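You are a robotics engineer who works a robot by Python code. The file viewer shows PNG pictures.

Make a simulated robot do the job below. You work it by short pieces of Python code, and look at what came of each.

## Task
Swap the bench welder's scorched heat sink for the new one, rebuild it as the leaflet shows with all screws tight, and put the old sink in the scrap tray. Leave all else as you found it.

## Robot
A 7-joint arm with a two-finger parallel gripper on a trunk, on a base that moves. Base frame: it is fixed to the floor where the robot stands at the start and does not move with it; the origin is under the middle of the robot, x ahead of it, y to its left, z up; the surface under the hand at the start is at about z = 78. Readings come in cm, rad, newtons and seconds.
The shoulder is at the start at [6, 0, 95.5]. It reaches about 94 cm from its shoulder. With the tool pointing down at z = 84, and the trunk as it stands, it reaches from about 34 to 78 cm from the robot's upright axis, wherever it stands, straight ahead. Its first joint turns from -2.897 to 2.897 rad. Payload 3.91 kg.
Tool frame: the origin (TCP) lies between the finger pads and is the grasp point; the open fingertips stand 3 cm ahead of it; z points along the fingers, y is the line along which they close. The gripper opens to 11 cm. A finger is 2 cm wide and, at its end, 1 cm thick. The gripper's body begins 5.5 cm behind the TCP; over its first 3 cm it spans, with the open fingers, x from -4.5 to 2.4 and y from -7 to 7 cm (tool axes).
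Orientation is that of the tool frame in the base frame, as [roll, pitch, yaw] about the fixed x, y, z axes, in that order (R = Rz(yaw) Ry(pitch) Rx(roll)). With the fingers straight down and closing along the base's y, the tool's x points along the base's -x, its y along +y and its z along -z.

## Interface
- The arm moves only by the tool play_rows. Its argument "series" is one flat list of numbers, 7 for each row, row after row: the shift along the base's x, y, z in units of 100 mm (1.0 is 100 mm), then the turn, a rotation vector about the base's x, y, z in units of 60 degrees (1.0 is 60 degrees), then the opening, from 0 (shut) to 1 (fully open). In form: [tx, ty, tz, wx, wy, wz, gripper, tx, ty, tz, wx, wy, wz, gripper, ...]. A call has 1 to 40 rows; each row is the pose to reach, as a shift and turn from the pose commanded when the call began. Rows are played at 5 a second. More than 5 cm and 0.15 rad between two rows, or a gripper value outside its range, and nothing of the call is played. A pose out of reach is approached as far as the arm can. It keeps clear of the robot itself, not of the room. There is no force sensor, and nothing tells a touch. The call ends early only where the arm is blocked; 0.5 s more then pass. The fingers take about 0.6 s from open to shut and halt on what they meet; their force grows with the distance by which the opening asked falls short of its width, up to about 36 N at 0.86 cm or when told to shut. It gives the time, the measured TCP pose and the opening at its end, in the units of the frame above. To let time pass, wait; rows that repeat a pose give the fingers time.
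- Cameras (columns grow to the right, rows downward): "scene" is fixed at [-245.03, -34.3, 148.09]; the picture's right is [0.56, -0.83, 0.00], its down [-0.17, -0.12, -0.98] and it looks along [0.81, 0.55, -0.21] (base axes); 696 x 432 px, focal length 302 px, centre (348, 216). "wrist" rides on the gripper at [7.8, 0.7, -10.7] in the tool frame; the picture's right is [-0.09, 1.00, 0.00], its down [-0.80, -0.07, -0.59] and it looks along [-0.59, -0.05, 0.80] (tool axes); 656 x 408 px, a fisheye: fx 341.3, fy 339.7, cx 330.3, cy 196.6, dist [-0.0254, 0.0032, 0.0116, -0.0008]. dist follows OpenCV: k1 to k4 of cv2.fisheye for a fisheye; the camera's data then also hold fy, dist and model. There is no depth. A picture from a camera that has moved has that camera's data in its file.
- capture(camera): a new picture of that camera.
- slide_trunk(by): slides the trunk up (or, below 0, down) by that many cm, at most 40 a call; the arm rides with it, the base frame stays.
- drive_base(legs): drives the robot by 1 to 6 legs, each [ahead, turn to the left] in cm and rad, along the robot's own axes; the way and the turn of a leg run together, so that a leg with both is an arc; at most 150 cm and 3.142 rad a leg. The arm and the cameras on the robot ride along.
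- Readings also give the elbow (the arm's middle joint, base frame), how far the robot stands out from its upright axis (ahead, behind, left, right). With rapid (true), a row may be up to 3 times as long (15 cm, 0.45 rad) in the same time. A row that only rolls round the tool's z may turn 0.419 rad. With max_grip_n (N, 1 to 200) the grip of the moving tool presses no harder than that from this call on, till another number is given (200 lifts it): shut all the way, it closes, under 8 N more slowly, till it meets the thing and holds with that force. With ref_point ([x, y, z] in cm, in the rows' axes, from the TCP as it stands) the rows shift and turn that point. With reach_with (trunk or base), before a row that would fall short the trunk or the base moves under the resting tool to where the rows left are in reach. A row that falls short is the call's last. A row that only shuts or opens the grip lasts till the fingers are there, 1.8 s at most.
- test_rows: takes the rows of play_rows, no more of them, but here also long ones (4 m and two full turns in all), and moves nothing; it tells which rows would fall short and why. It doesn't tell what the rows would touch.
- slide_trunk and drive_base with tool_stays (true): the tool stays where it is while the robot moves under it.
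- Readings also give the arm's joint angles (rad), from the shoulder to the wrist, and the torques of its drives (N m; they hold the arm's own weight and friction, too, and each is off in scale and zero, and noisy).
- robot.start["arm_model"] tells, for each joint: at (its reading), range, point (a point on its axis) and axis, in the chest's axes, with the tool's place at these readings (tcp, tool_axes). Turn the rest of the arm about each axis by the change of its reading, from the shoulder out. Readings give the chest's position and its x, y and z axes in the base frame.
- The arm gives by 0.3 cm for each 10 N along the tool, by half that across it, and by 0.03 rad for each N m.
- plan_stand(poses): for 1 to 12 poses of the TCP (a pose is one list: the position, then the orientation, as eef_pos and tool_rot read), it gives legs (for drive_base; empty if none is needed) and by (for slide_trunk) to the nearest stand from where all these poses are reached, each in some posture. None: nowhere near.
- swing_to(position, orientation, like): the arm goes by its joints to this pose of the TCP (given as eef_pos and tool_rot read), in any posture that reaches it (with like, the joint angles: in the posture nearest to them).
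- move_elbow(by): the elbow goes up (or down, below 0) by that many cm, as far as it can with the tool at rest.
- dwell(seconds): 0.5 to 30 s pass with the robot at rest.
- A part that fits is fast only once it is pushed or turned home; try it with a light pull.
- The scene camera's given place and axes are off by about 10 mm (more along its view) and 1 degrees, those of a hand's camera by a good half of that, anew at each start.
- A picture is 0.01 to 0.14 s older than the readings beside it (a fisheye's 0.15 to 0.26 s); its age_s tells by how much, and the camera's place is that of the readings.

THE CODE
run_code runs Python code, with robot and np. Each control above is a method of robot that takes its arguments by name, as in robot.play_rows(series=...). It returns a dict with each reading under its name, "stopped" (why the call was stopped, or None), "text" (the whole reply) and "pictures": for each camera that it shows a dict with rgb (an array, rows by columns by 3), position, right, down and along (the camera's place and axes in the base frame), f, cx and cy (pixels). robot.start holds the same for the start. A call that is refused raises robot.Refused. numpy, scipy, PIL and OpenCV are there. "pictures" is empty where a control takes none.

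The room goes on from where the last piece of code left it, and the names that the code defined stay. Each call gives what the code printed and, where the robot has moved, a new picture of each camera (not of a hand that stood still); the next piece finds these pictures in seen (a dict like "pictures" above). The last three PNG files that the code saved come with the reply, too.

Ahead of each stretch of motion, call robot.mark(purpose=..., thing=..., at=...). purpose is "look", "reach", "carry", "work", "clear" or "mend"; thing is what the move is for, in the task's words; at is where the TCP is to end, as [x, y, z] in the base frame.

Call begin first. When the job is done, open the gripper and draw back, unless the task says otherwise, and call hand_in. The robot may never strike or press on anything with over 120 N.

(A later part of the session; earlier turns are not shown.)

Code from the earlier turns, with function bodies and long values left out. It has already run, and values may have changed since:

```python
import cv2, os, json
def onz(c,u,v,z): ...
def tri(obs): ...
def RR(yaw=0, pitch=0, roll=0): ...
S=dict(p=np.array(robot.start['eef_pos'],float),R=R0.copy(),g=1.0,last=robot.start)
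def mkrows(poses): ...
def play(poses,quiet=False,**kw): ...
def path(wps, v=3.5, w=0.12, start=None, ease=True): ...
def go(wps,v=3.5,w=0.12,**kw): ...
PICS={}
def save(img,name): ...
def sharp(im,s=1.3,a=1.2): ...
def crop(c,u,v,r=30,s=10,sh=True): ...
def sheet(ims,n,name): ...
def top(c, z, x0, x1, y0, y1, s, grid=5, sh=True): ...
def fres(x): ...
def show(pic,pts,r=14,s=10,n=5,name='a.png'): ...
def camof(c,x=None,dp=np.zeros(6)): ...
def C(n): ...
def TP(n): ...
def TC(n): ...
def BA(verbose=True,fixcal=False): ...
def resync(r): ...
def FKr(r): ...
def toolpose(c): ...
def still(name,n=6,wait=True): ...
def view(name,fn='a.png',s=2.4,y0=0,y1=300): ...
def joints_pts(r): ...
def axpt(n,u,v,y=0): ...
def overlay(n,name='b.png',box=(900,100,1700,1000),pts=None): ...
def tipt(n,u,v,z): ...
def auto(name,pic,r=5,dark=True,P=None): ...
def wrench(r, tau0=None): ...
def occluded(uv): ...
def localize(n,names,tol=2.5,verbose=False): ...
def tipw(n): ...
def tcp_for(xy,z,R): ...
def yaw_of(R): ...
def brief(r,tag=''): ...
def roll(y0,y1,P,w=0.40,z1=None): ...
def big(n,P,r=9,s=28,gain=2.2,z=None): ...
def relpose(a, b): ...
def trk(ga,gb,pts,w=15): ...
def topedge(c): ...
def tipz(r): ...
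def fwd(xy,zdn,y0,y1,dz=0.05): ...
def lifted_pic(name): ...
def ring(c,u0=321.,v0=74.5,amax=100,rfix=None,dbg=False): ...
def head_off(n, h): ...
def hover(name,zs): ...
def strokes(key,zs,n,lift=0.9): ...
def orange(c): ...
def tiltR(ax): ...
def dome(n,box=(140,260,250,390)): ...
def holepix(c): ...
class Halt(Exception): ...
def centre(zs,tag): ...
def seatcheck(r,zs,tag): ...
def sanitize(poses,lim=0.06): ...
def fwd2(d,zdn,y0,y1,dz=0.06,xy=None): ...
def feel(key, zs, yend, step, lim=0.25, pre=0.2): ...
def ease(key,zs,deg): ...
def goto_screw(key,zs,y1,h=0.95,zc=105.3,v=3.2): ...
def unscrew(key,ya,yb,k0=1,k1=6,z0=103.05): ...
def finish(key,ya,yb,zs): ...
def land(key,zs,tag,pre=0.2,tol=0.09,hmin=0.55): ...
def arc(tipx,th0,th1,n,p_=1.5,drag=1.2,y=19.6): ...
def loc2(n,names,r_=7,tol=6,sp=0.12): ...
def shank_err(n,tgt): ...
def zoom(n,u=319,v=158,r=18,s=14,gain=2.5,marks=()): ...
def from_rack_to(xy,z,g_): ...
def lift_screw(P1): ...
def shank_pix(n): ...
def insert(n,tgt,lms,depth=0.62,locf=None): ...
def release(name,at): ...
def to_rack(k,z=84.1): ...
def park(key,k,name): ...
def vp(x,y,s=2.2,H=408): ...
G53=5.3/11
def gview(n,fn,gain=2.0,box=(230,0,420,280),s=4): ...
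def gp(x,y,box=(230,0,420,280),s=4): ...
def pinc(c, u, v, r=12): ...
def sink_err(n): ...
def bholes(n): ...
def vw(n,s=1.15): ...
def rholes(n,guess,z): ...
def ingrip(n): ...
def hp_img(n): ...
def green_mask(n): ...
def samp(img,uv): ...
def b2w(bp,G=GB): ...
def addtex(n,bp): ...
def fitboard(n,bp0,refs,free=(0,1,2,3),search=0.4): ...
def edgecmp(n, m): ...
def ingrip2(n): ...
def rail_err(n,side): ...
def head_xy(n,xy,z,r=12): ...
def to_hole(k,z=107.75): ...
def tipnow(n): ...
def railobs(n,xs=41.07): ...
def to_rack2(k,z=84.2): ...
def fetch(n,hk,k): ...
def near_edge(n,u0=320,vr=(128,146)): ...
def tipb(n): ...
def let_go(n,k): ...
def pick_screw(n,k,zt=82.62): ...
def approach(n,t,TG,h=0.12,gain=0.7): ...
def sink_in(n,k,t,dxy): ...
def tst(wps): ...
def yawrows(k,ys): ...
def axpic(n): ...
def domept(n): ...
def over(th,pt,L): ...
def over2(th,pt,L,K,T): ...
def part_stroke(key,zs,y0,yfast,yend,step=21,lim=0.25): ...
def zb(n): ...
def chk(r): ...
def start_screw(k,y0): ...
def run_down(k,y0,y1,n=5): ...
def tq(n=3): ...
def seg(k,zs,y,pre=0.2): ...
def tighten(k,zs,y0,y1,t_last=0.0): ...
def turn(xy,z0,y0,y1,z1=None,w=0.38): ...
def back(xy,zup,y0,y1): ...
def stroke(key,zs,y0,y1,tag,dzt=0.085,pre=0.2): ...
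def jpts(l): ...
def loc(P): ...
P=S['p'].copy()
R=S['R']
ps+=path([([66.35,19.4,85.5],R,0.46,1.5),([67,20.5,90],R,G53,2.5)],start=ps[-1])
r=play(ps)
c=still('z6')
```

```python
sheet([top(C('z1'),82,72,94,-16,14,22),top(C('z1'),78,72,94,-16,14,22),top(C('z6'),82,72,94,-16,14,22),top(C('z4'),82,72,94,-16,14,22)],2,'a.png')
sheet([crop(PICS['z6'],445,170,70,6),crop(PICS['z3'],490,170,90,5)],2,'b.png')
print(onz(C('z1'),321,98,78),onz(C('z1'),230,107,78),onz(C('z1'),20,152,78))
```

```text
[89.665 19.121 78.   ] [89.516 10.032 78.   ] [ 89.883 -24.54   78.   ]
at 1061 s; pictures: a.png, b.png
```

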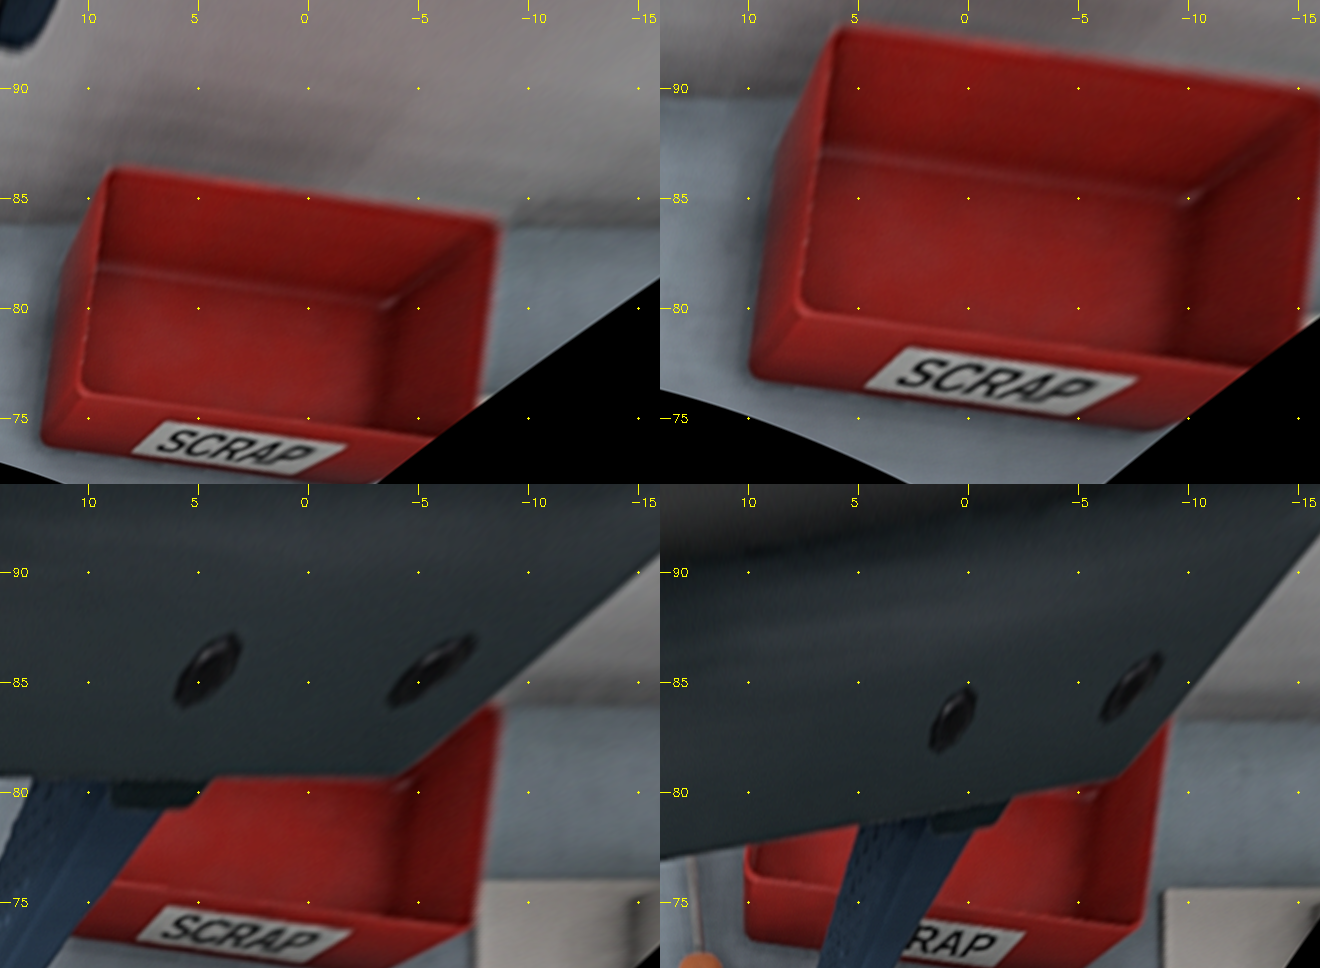

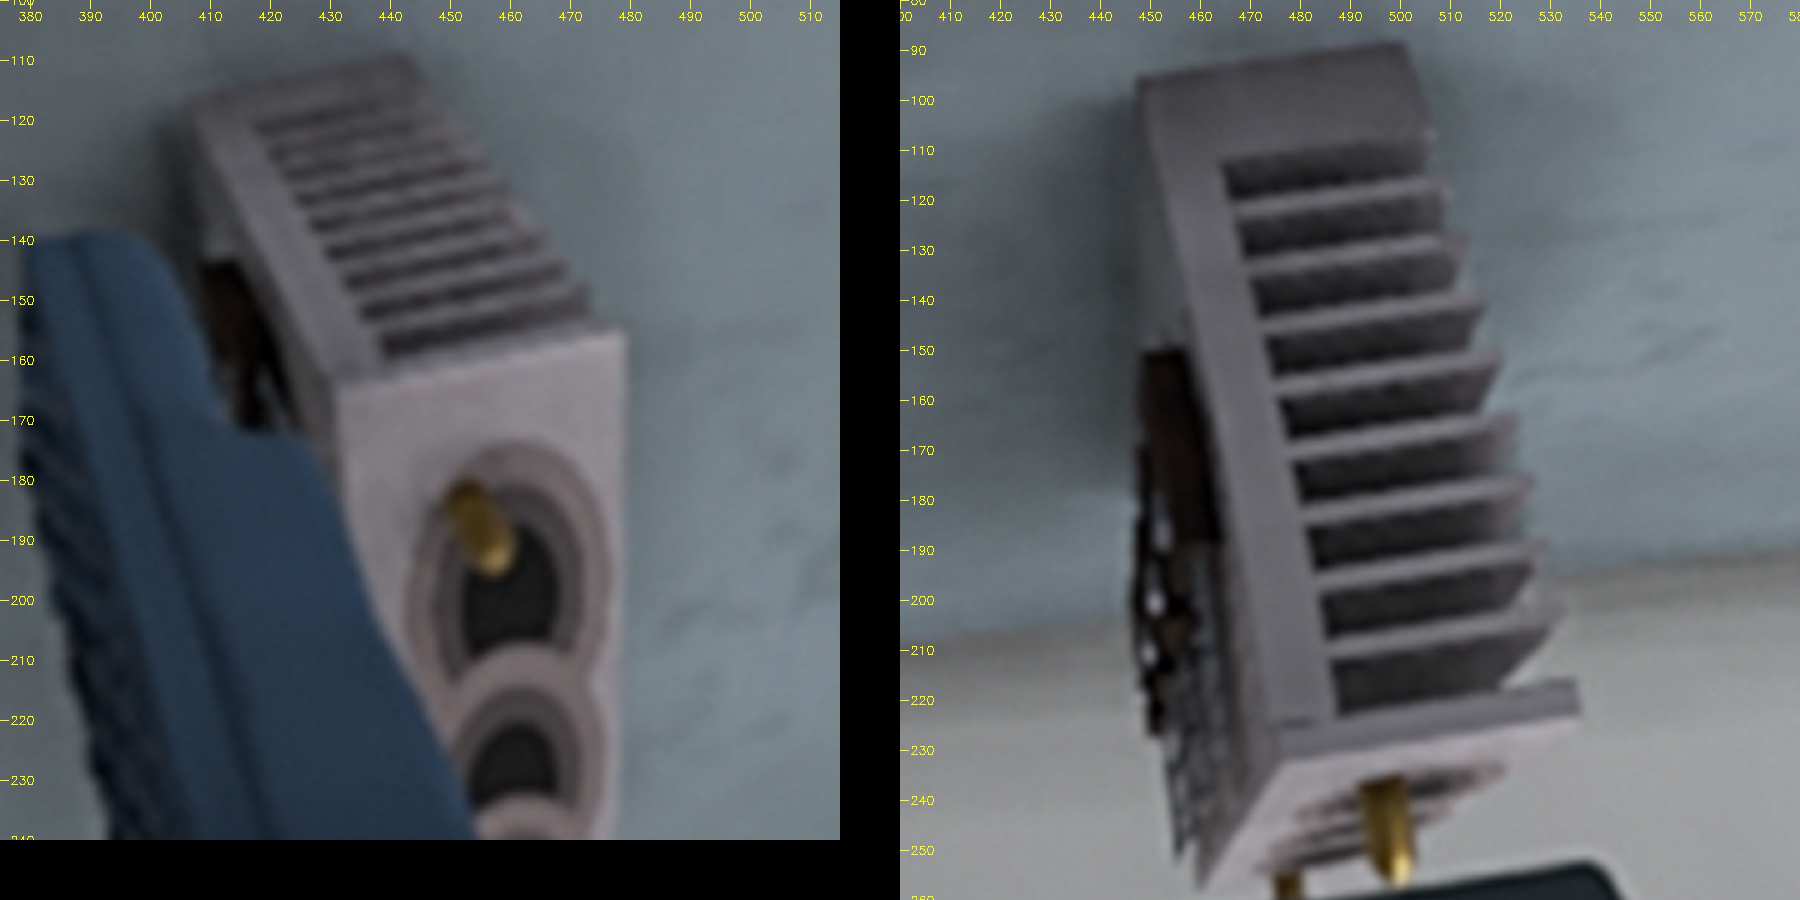

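```python
print(tri([(C('z6'),431,165),(C('z3'),476.5,231.5)]));print(tri([(C('z6'),479,155.5),(C('z3'),536,223)]));print(tri([(C('z6'),457.5,194),(C('z3'),500,256)]))
print(onz(C('z3'),447,95.5,78),onz(C('z3'),501,88,78),onz(C('z6'),405,117,78),onz(C('z6'),442,108.5,78))
sheet([top(C(n),78,70,94,-16,26,16) for n in ['sd1','ld1','s1','z1']],2,'a.png')
for yw in (83,-97):
    print(yw,tst([([74,29,91],RR(10.6)),([74,29,85.65],RR(10.6)),([74,29,91],RR(10.6)),([78,14,91.5],RR((10.6+yw)/2)),([80.4,-0.1,91],RR(yw)),([80.4,-0.1,85.9],RR(yw))]))
```

```text
(array([68.726, 26.584, 84.925]), [array([-0.1,  0. ]), array([ 0.1, -0. ])])
(array([68.237, 29.387, 84.984]), [array([-0.6,  0.2]), array([ 0.8, -0. ])])
(array([70.038, 28.017, 86.012]), [array([ 0.4, -0.1]), array([-0.4,  0. ])])
[68.764 26.524 78.   ] [68.233 29.386 78.   ] [68.788 26.545 78.   ] [68.194 29.346 78.   ]
83 every row is in reach
-97 every row is in reach
at 1061 s; pictures: scene, wrist, a.png
```

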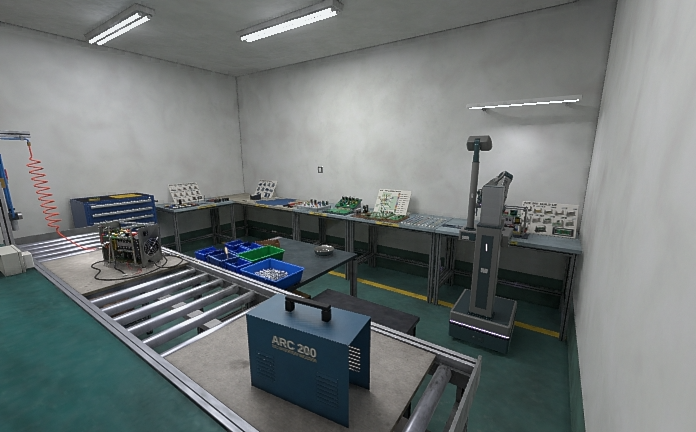

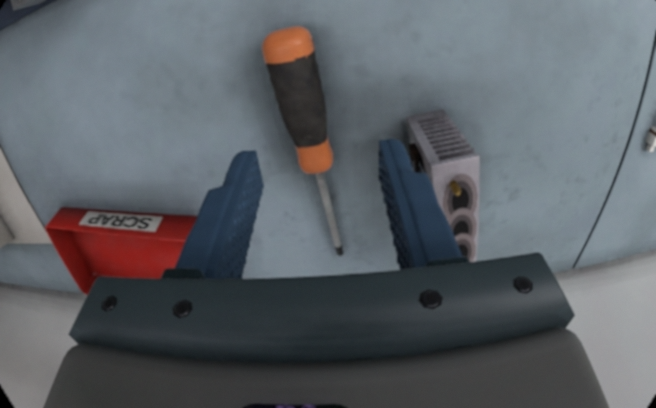

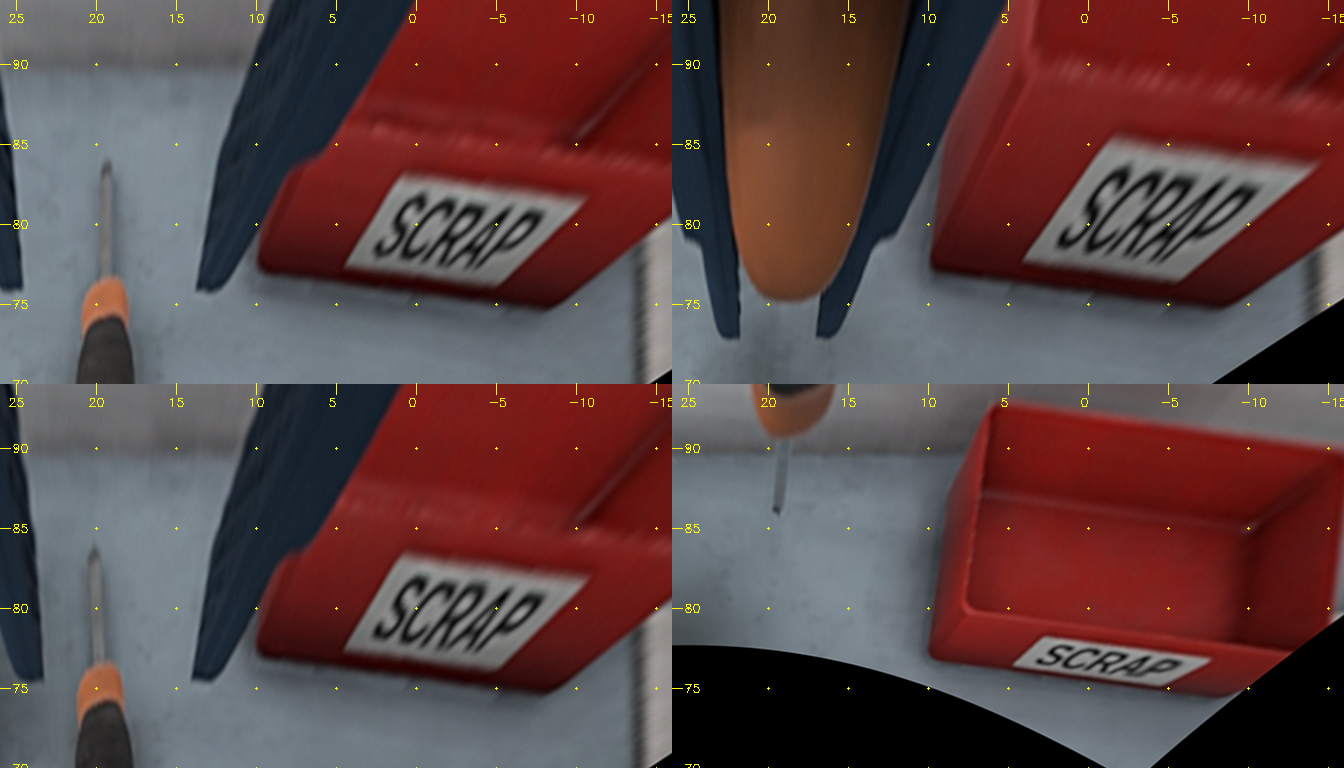

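```python
robot.mark(purpose='reach',thing='old heat sink',at=[74.0,29.0,85.65])
Rs=RR(10.7)
ps=path([([70.5,25,91.3],RR(6),G53,2.6),([73.6,28.5,90.8],Rs,G53,2.0),([74.15,29.0,89.0],Rs,G53,1.2),([74.15,29.0,85.65],Rs,G53,1.1)])
r=play(ps)
c=still('z7',wait=False);view('z7','a.png',y1=408,s=2)
```

```text
t 1063.9 pos [74.05, 28.93, 85.66] err [-0.1  -0.07  0.01] roterr [-0.006 -0.002 -0.003] w 5.28 
 q [-0.133, 1.18, 0.717, 1.009, -0.728, 1.175, 0.599] tau [0.39, -26.44, 5.16, -4.93, -0.01, -0.03, -0.03]
z7 pose [73.967 28.873 85.725] err [-0.183 -0.127  0.075] roterr [-0.006 -0.003 -0.003] w 5.28 tau [0.39, -26.44, 5.16, -4.93, -0.01, -0.03, -0.03]
at 1064 s; pictures: scene, wrist, a.png
```

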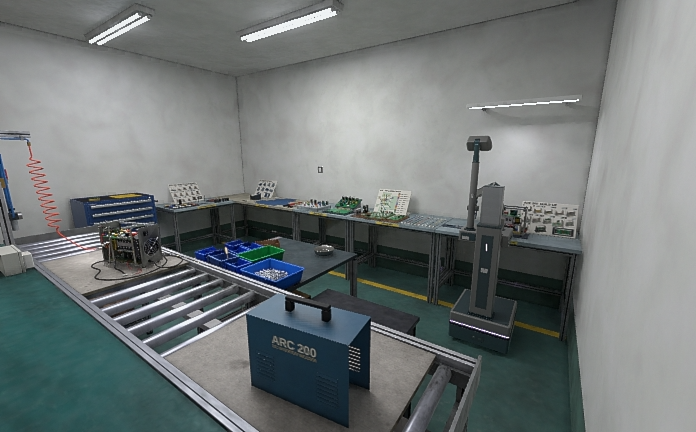

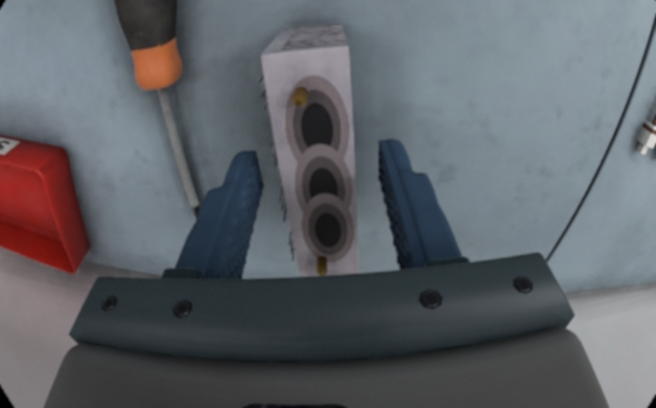

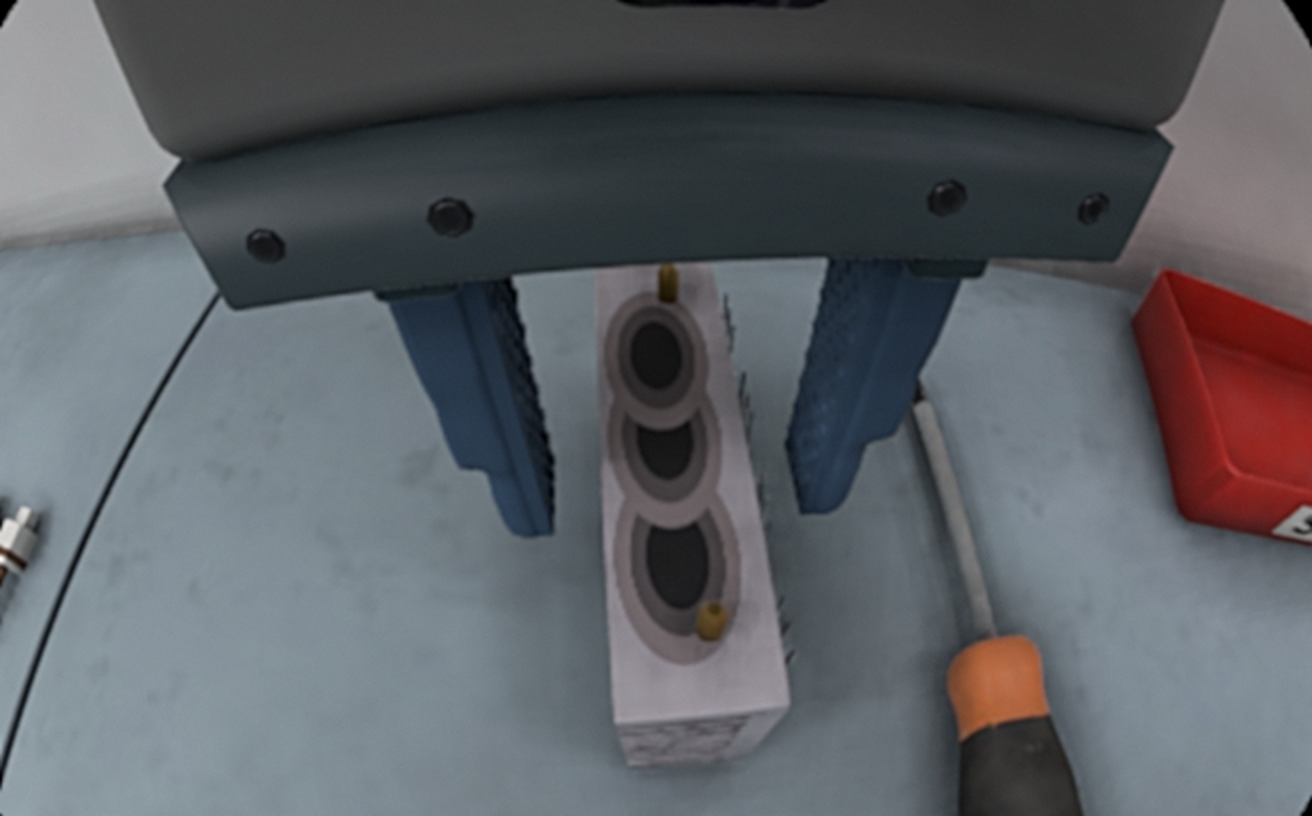

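```python
r=play([(S['p'],S['R'],0.0)],max_grip_n=30)
if 2.7<r['gripper_width']<3.05 and not r['stopped']:
    robot.mark(purpose='carry',thing='old heat sink',at=[80.55,1.05,85.9])
    ps=path([([74.15,29,87.2],Rs,0,0.8),([74.4,27.5,91.5],RR(14),0,2.2),([78.5,12,92],RR(55),0,3.0),([80.5,2.2,91.5],RR(81),0,2.6),([80.7,1.05,90.2],RR(83),0,1.0)])
    print(robot.test_rows(series=mkrows(ps))['text'][:200])
    r=play(ps)
    c=still('z8');view('z8','a.png',y1=408,s=2);save(top(C('z8'),81.6,70,92,-14,16,28),'b.png')
```

```text
t 1064.8 pos [74.08, 28.96, 85.66] err [-0.07 -0.04  0.01] roterr [ 0.     0.001 -0.002] w 2.88 
 q [-0.131, 1.183, 0.721, 1.004, -0.723, 1.178, 0.593] tau [-0.22, -26.09, 5.37, -5.08, 0.03, -0.06, -0.01]
every row is in reach
t 1068.7 pos [80.44, 0.86, 90.24] err [-0.26 -0.19  0.04] roterr [ 0.002 -0.002 -0.003] w 2.87 
 q [0.367, 1.19, 0.941, 0.993, -0.888, 1.311, -1.037] tau [-0.41, -28.07, 7.05, -4.86, -0.03, 0.02, 0.05]
z8 pose [80.472  0.942 90.286] err [-0.228 -0.108  0.086] roterr [ 0.001 -0.001 -0.005] w 2.87 tau [0.01, -28.09, 7.09, -5.35, -0.01, 0.08, 0.01]
at 1069 s; pictures: scene, wrist, a.png, b.png
```

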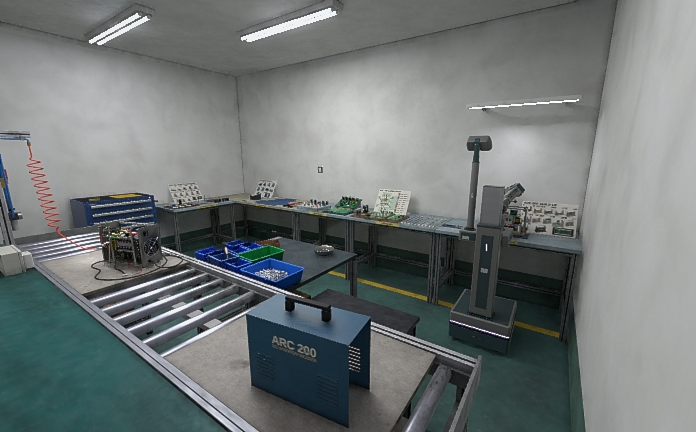

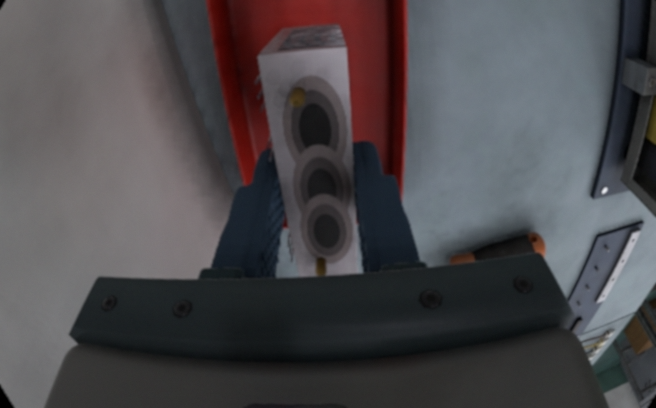

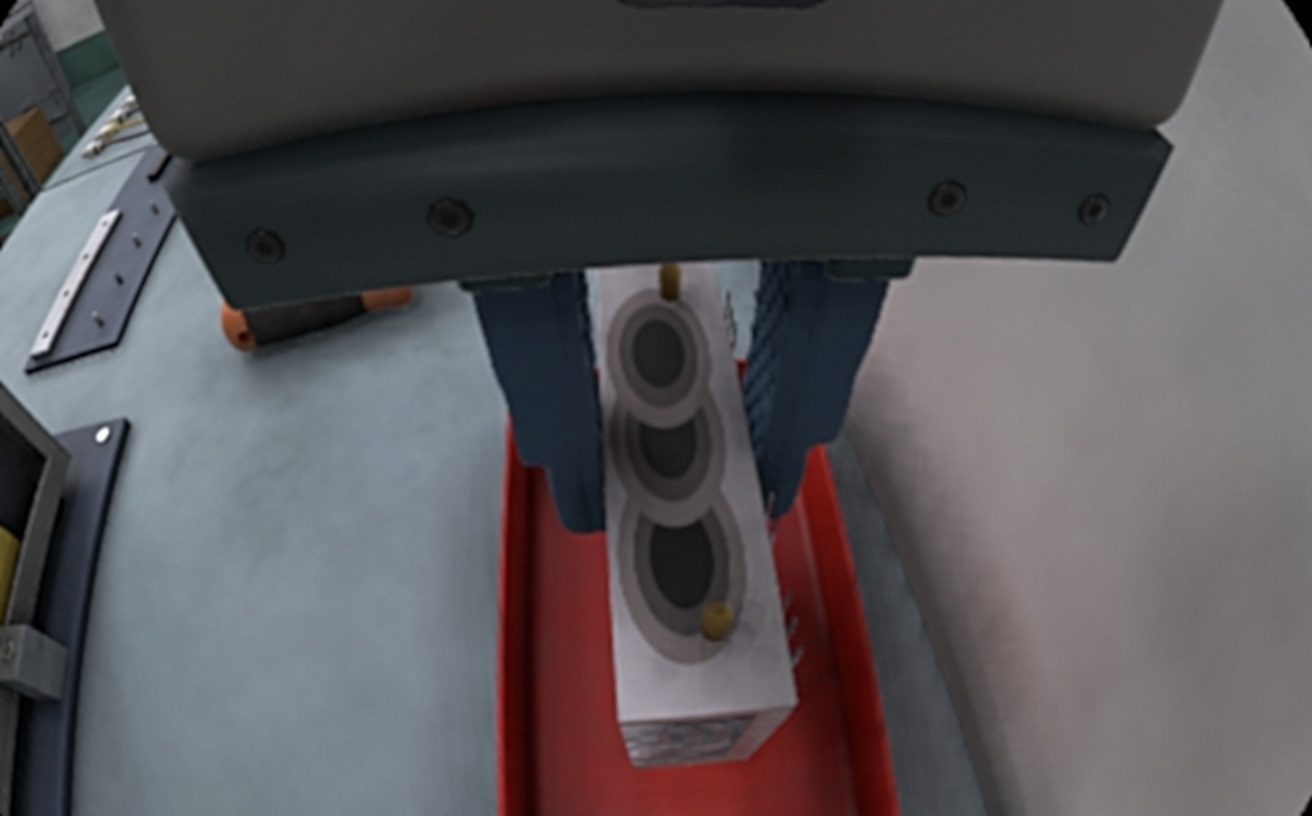

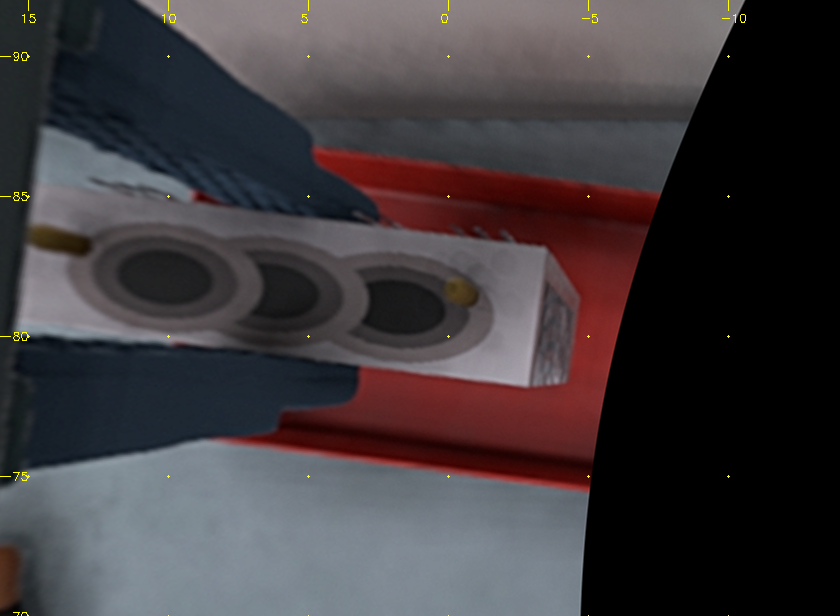

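```python
tau0=np.array(S['last']['joint torques'])
r=go([([80.8,0.8,86.9],RR(83),0,1.2),([80.8,0.8,85.8],RR(83),0,0.37)])
print(wrench(r,tau0))
c=still('z9');print(wrench(S['last'],tau0));view('z9','a.png',y1=408,s=2)
```

```text
t 1070.6 pos [80.71, 0.58, 86.05] err [-0.09 -0.22  0.25] roterr [ 0.001 -0.003  0.005] w 2.88 
 q [0.368, 1.257, 0.937, 0.993, -0.935, 1.262, -1.033] tau [-0.41, -23.61, 5.09, -3.93, -0.11, 0.05, 0.05]
[ 1.655  0.553 -7.625 -0.223  0.261 -0.041]
z9 pose [80.624  0.647 86.052] err [-0.176 -0.153  0.252] roterr [ 0.    -0.     0.003] w 2.87 tau [0.43, -24.13, 5.78, -3.38, 0.04, -0.2, -0.06]
[-6.022 -0.698 -6.512  0.33  -1.456  0.07 ]
at 1071 s; pictures: scene, wrist, a.png
```

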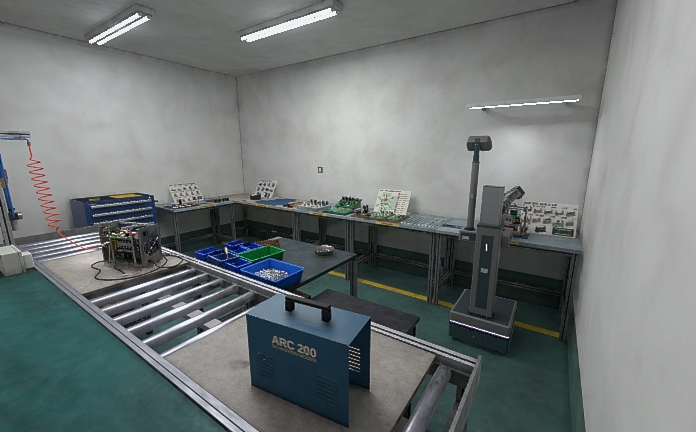

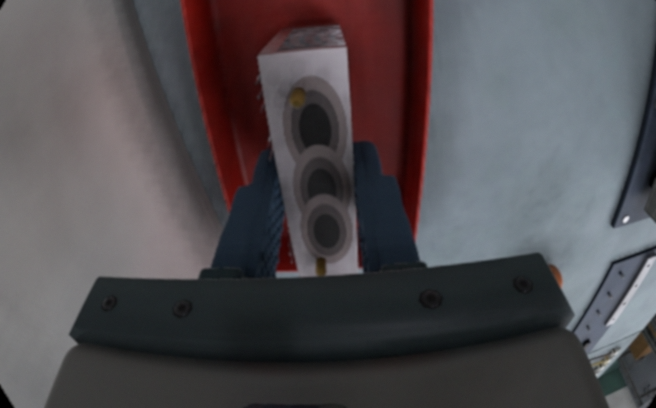

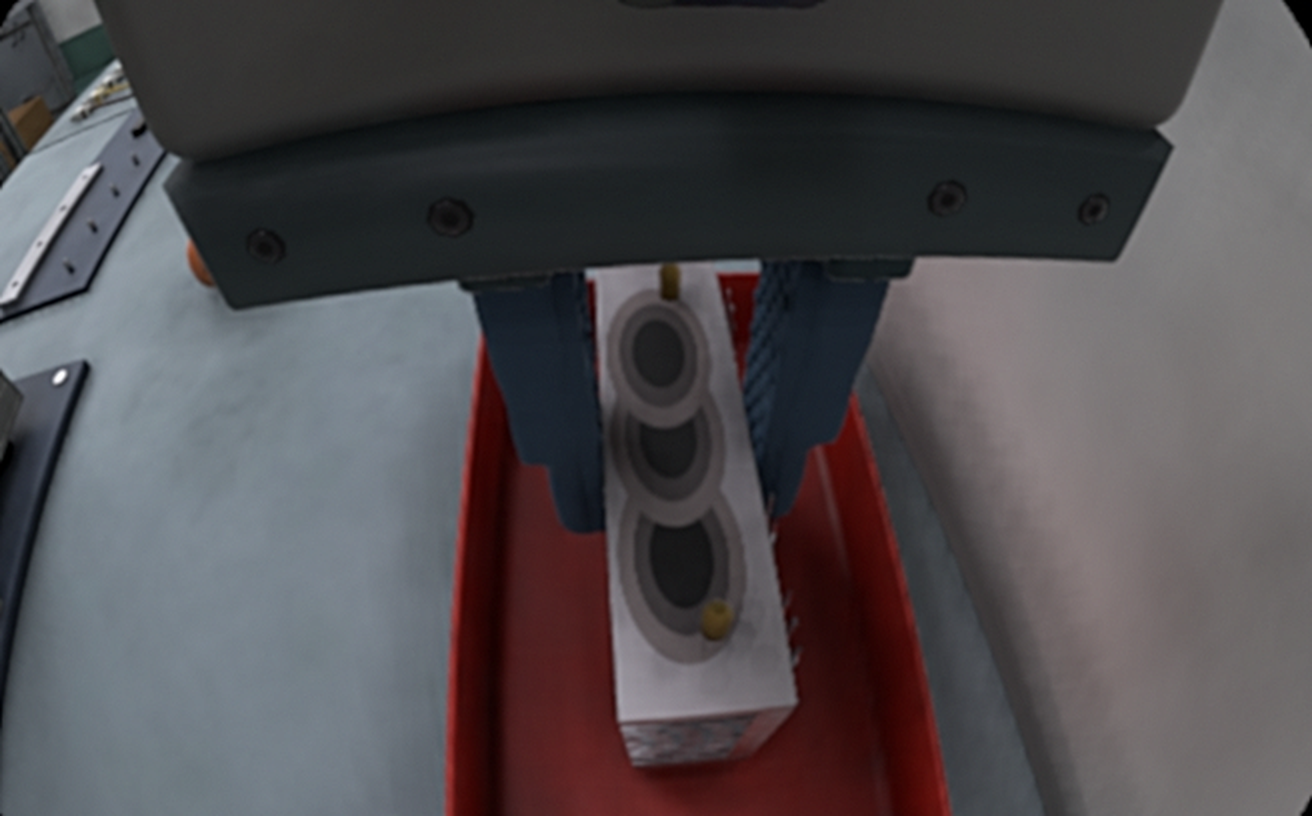

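```python
robot.mark(purpose='clear',thing='old heat sink',at=[45,-3,124])
P=S['p']+[0,-0.05,0.2];R=S['R']
ps=[(P,R,0.30),(P,R,0.40),(P,R,G53)]
ps+=path([([80.7,0.75,90.5],R,G53,1.6),([77,0.5,98],RR(72),0.7,3.2),([64,-1,116],RR(32),1.0,4.0),([50,-2.5,123],RR(4),1.0,3.8),([45,-3,124],RR(0),1.0,2.0)],start=ps[-1])
print(robot.test_rows(series=mkrows(ps))['text'][:200],len(ps))
r=play(ps)
c=still('z10',n=10);view('z10','a.png',y1=300,s=2.6)
```

```text
every row is in reach 23
t 1076.9 pos [45.02, -3.19, 123.9] err [ 0.02 -0.19 -0.1 ] roterr [-0.002 -0.008 -0.002] w 10.99 
 q [1.222, -0.319, 0.85, 1.833, 0.239, 1.517, -0.407] tau [0.0, 0.0, -1.83, -7.04, -0.07, -0.01, 0.01]
z10 pose [ 45.001  -3.219 123.865] err [ 0.001 -0.219 -0.135] roterr [-0.003 -0.007 -0.001] w 10.99 tau [-0.12, -0.53, -2.05, -7.07, -0.01, 0.03, 0.0]
at 1077 s; pictures: scene, wrist, a.png
```

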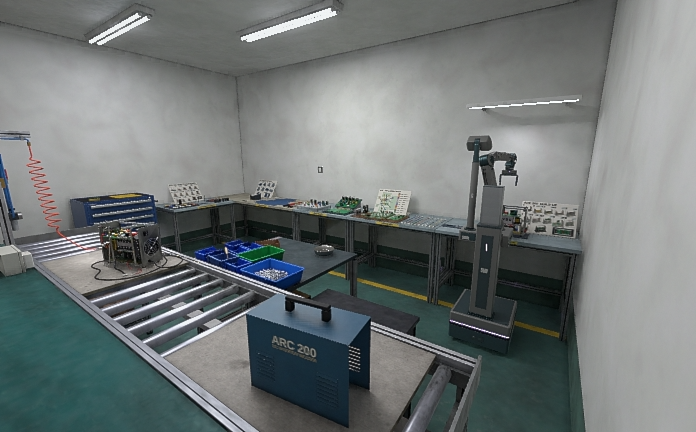

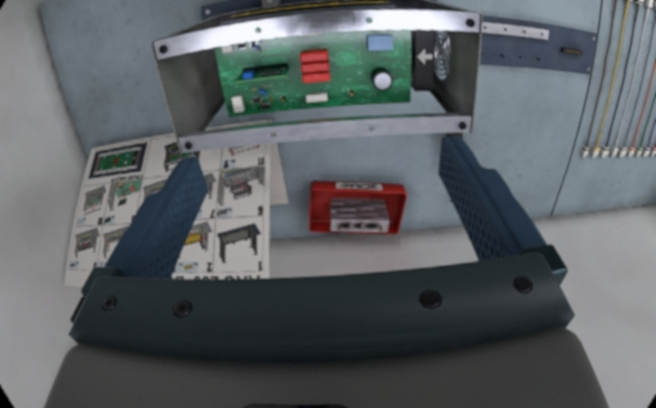

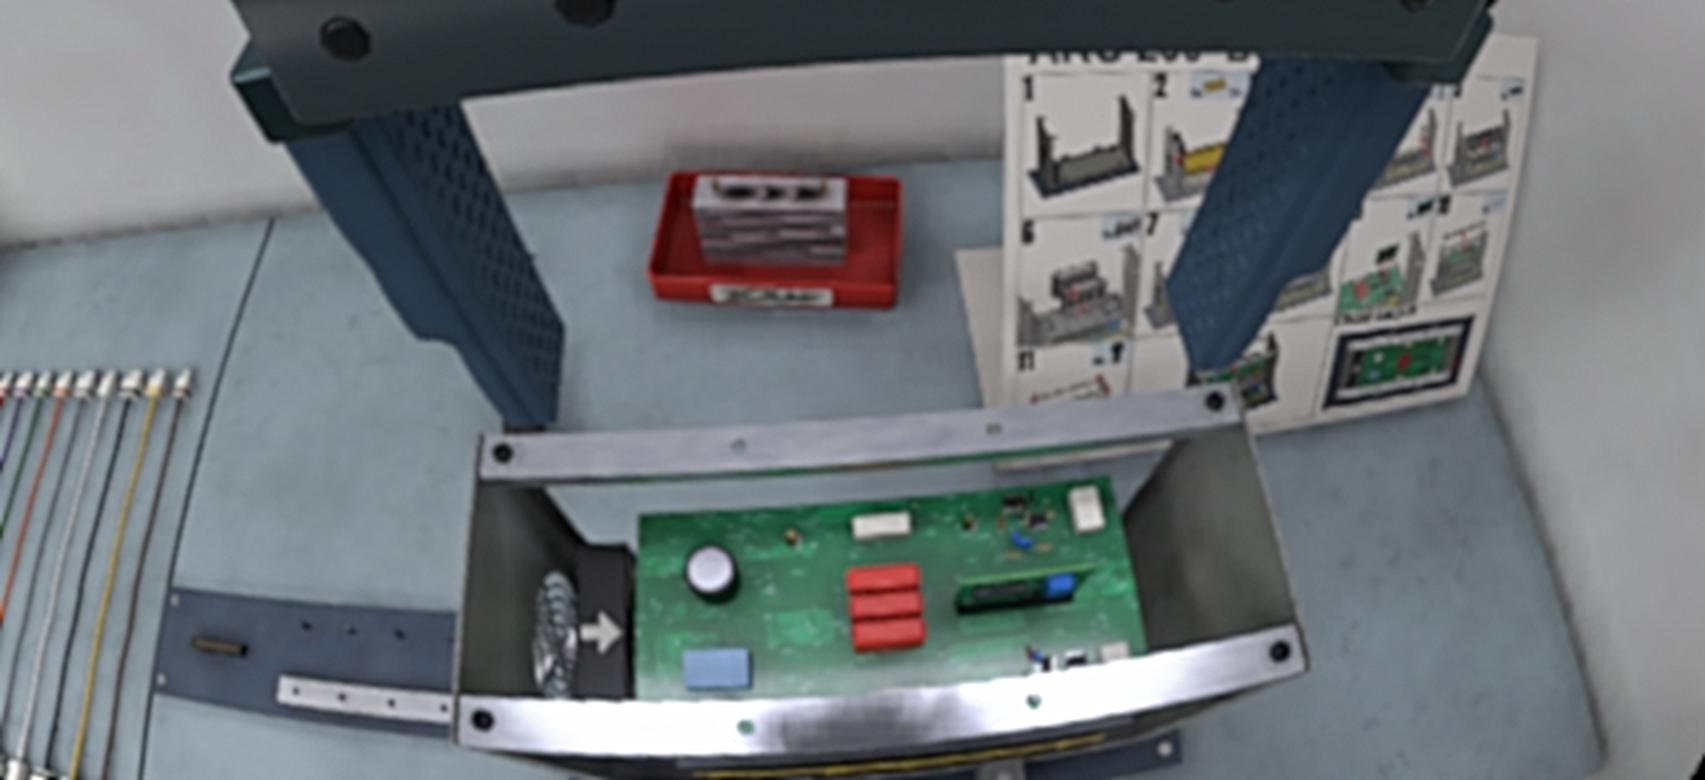

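```python
sheet([top(C(n),92.5,34,60,-26,18,19) for n in ['ov1','z10']]+[top(C(n),103,34,60,-26,18,19) for n in ['ov1','z10']],2,'a.png')
L=PICS['leaf1']['rgb'];save(cv2.resize(sharp(L[::-1,::-1]),None,fx=2.4,fy=2.4,interpolation=cv2.INTER_CUBIC),'b.png')
save(crop(PICS['z10'],120,160,40,14)[::-1,::-1].copy(),'c.png')
```

```text
at 1077 s; pictures: a.png, b.png, c.png
```

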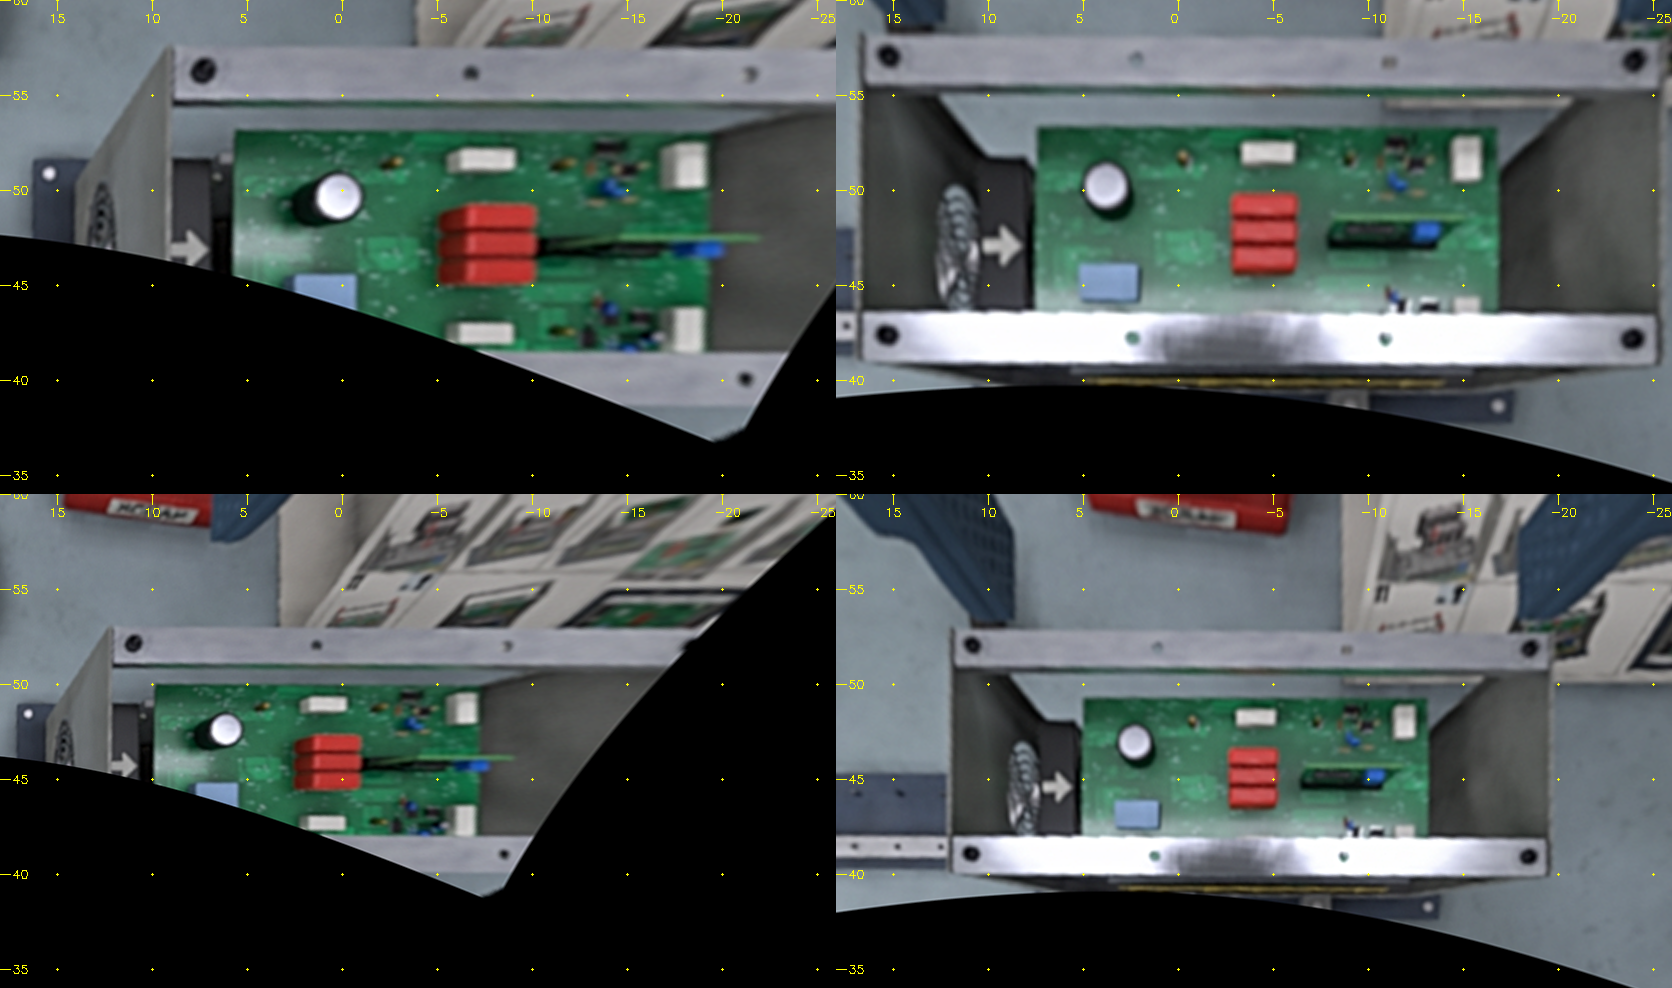

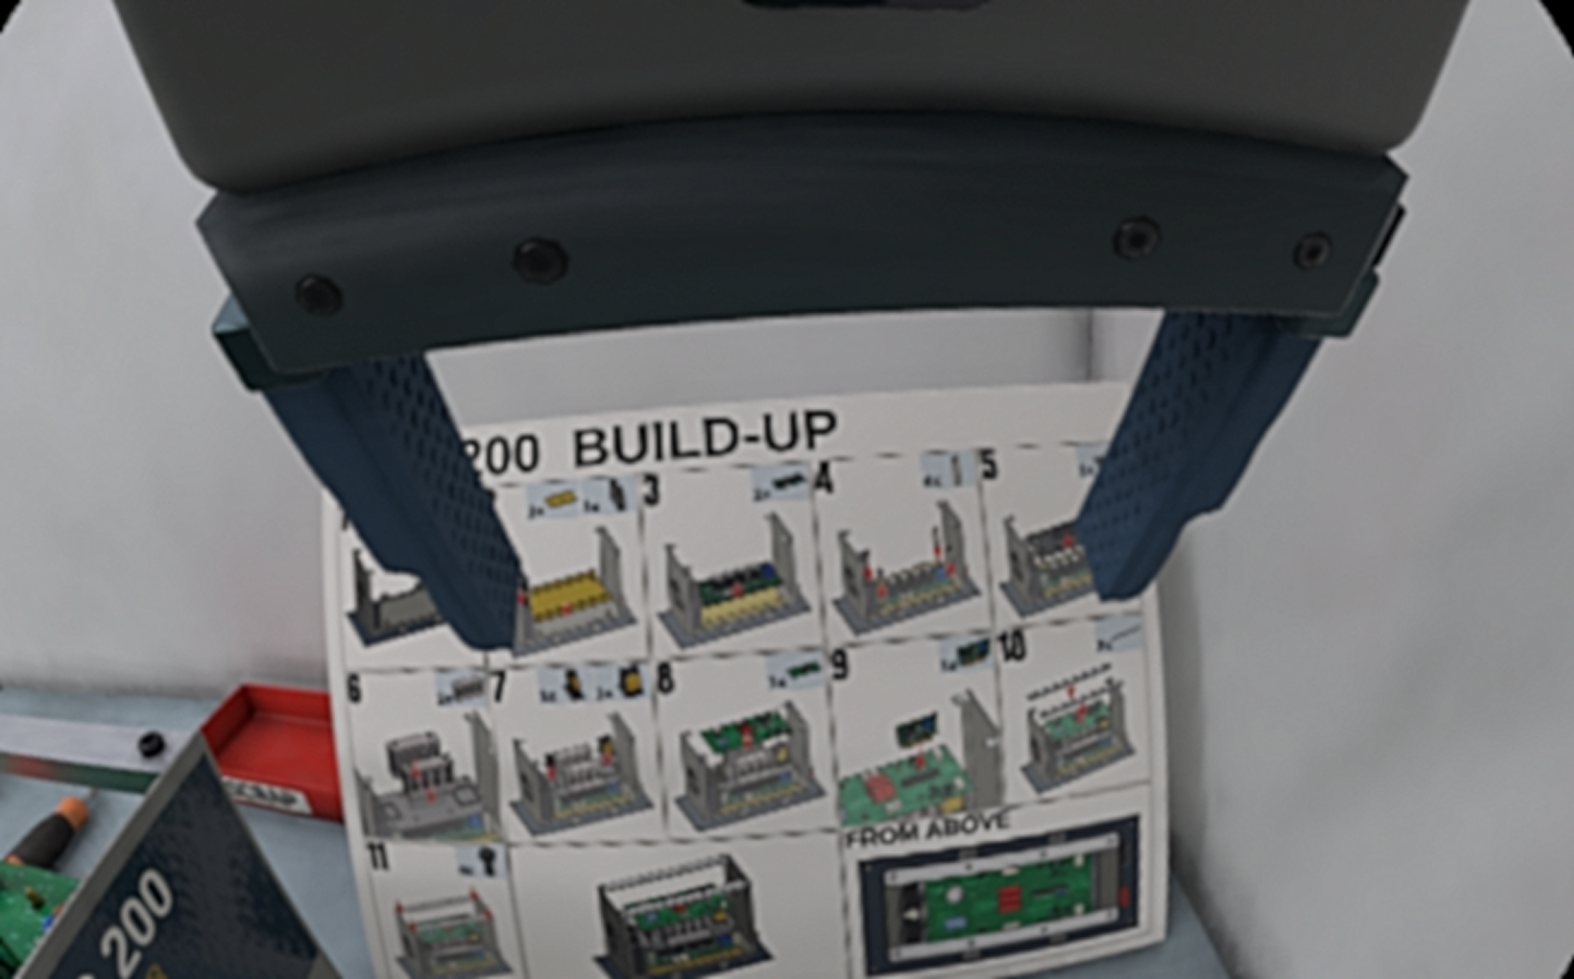

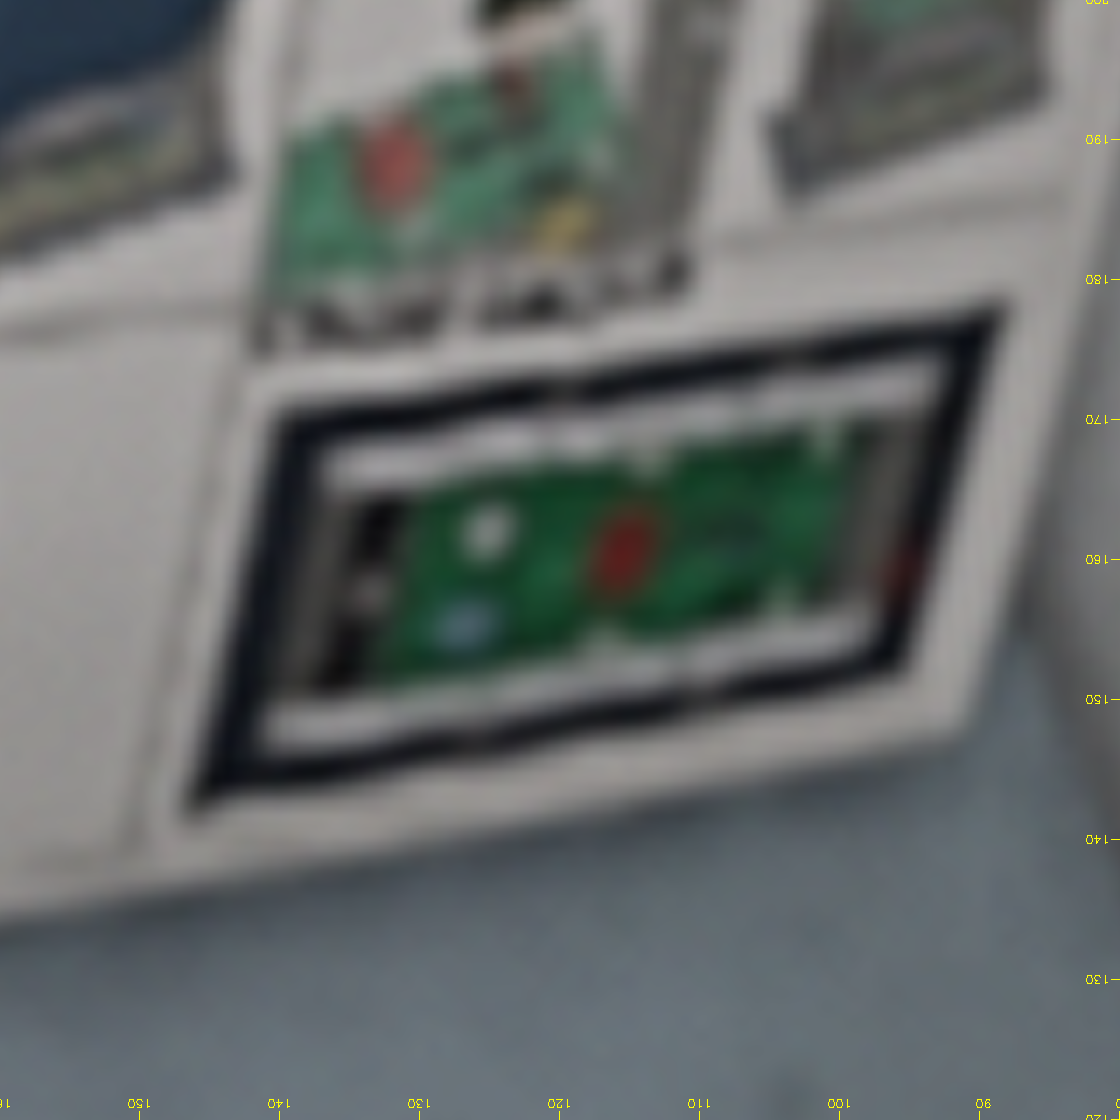

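Request:
hand_in()

```text
Handed in.
```

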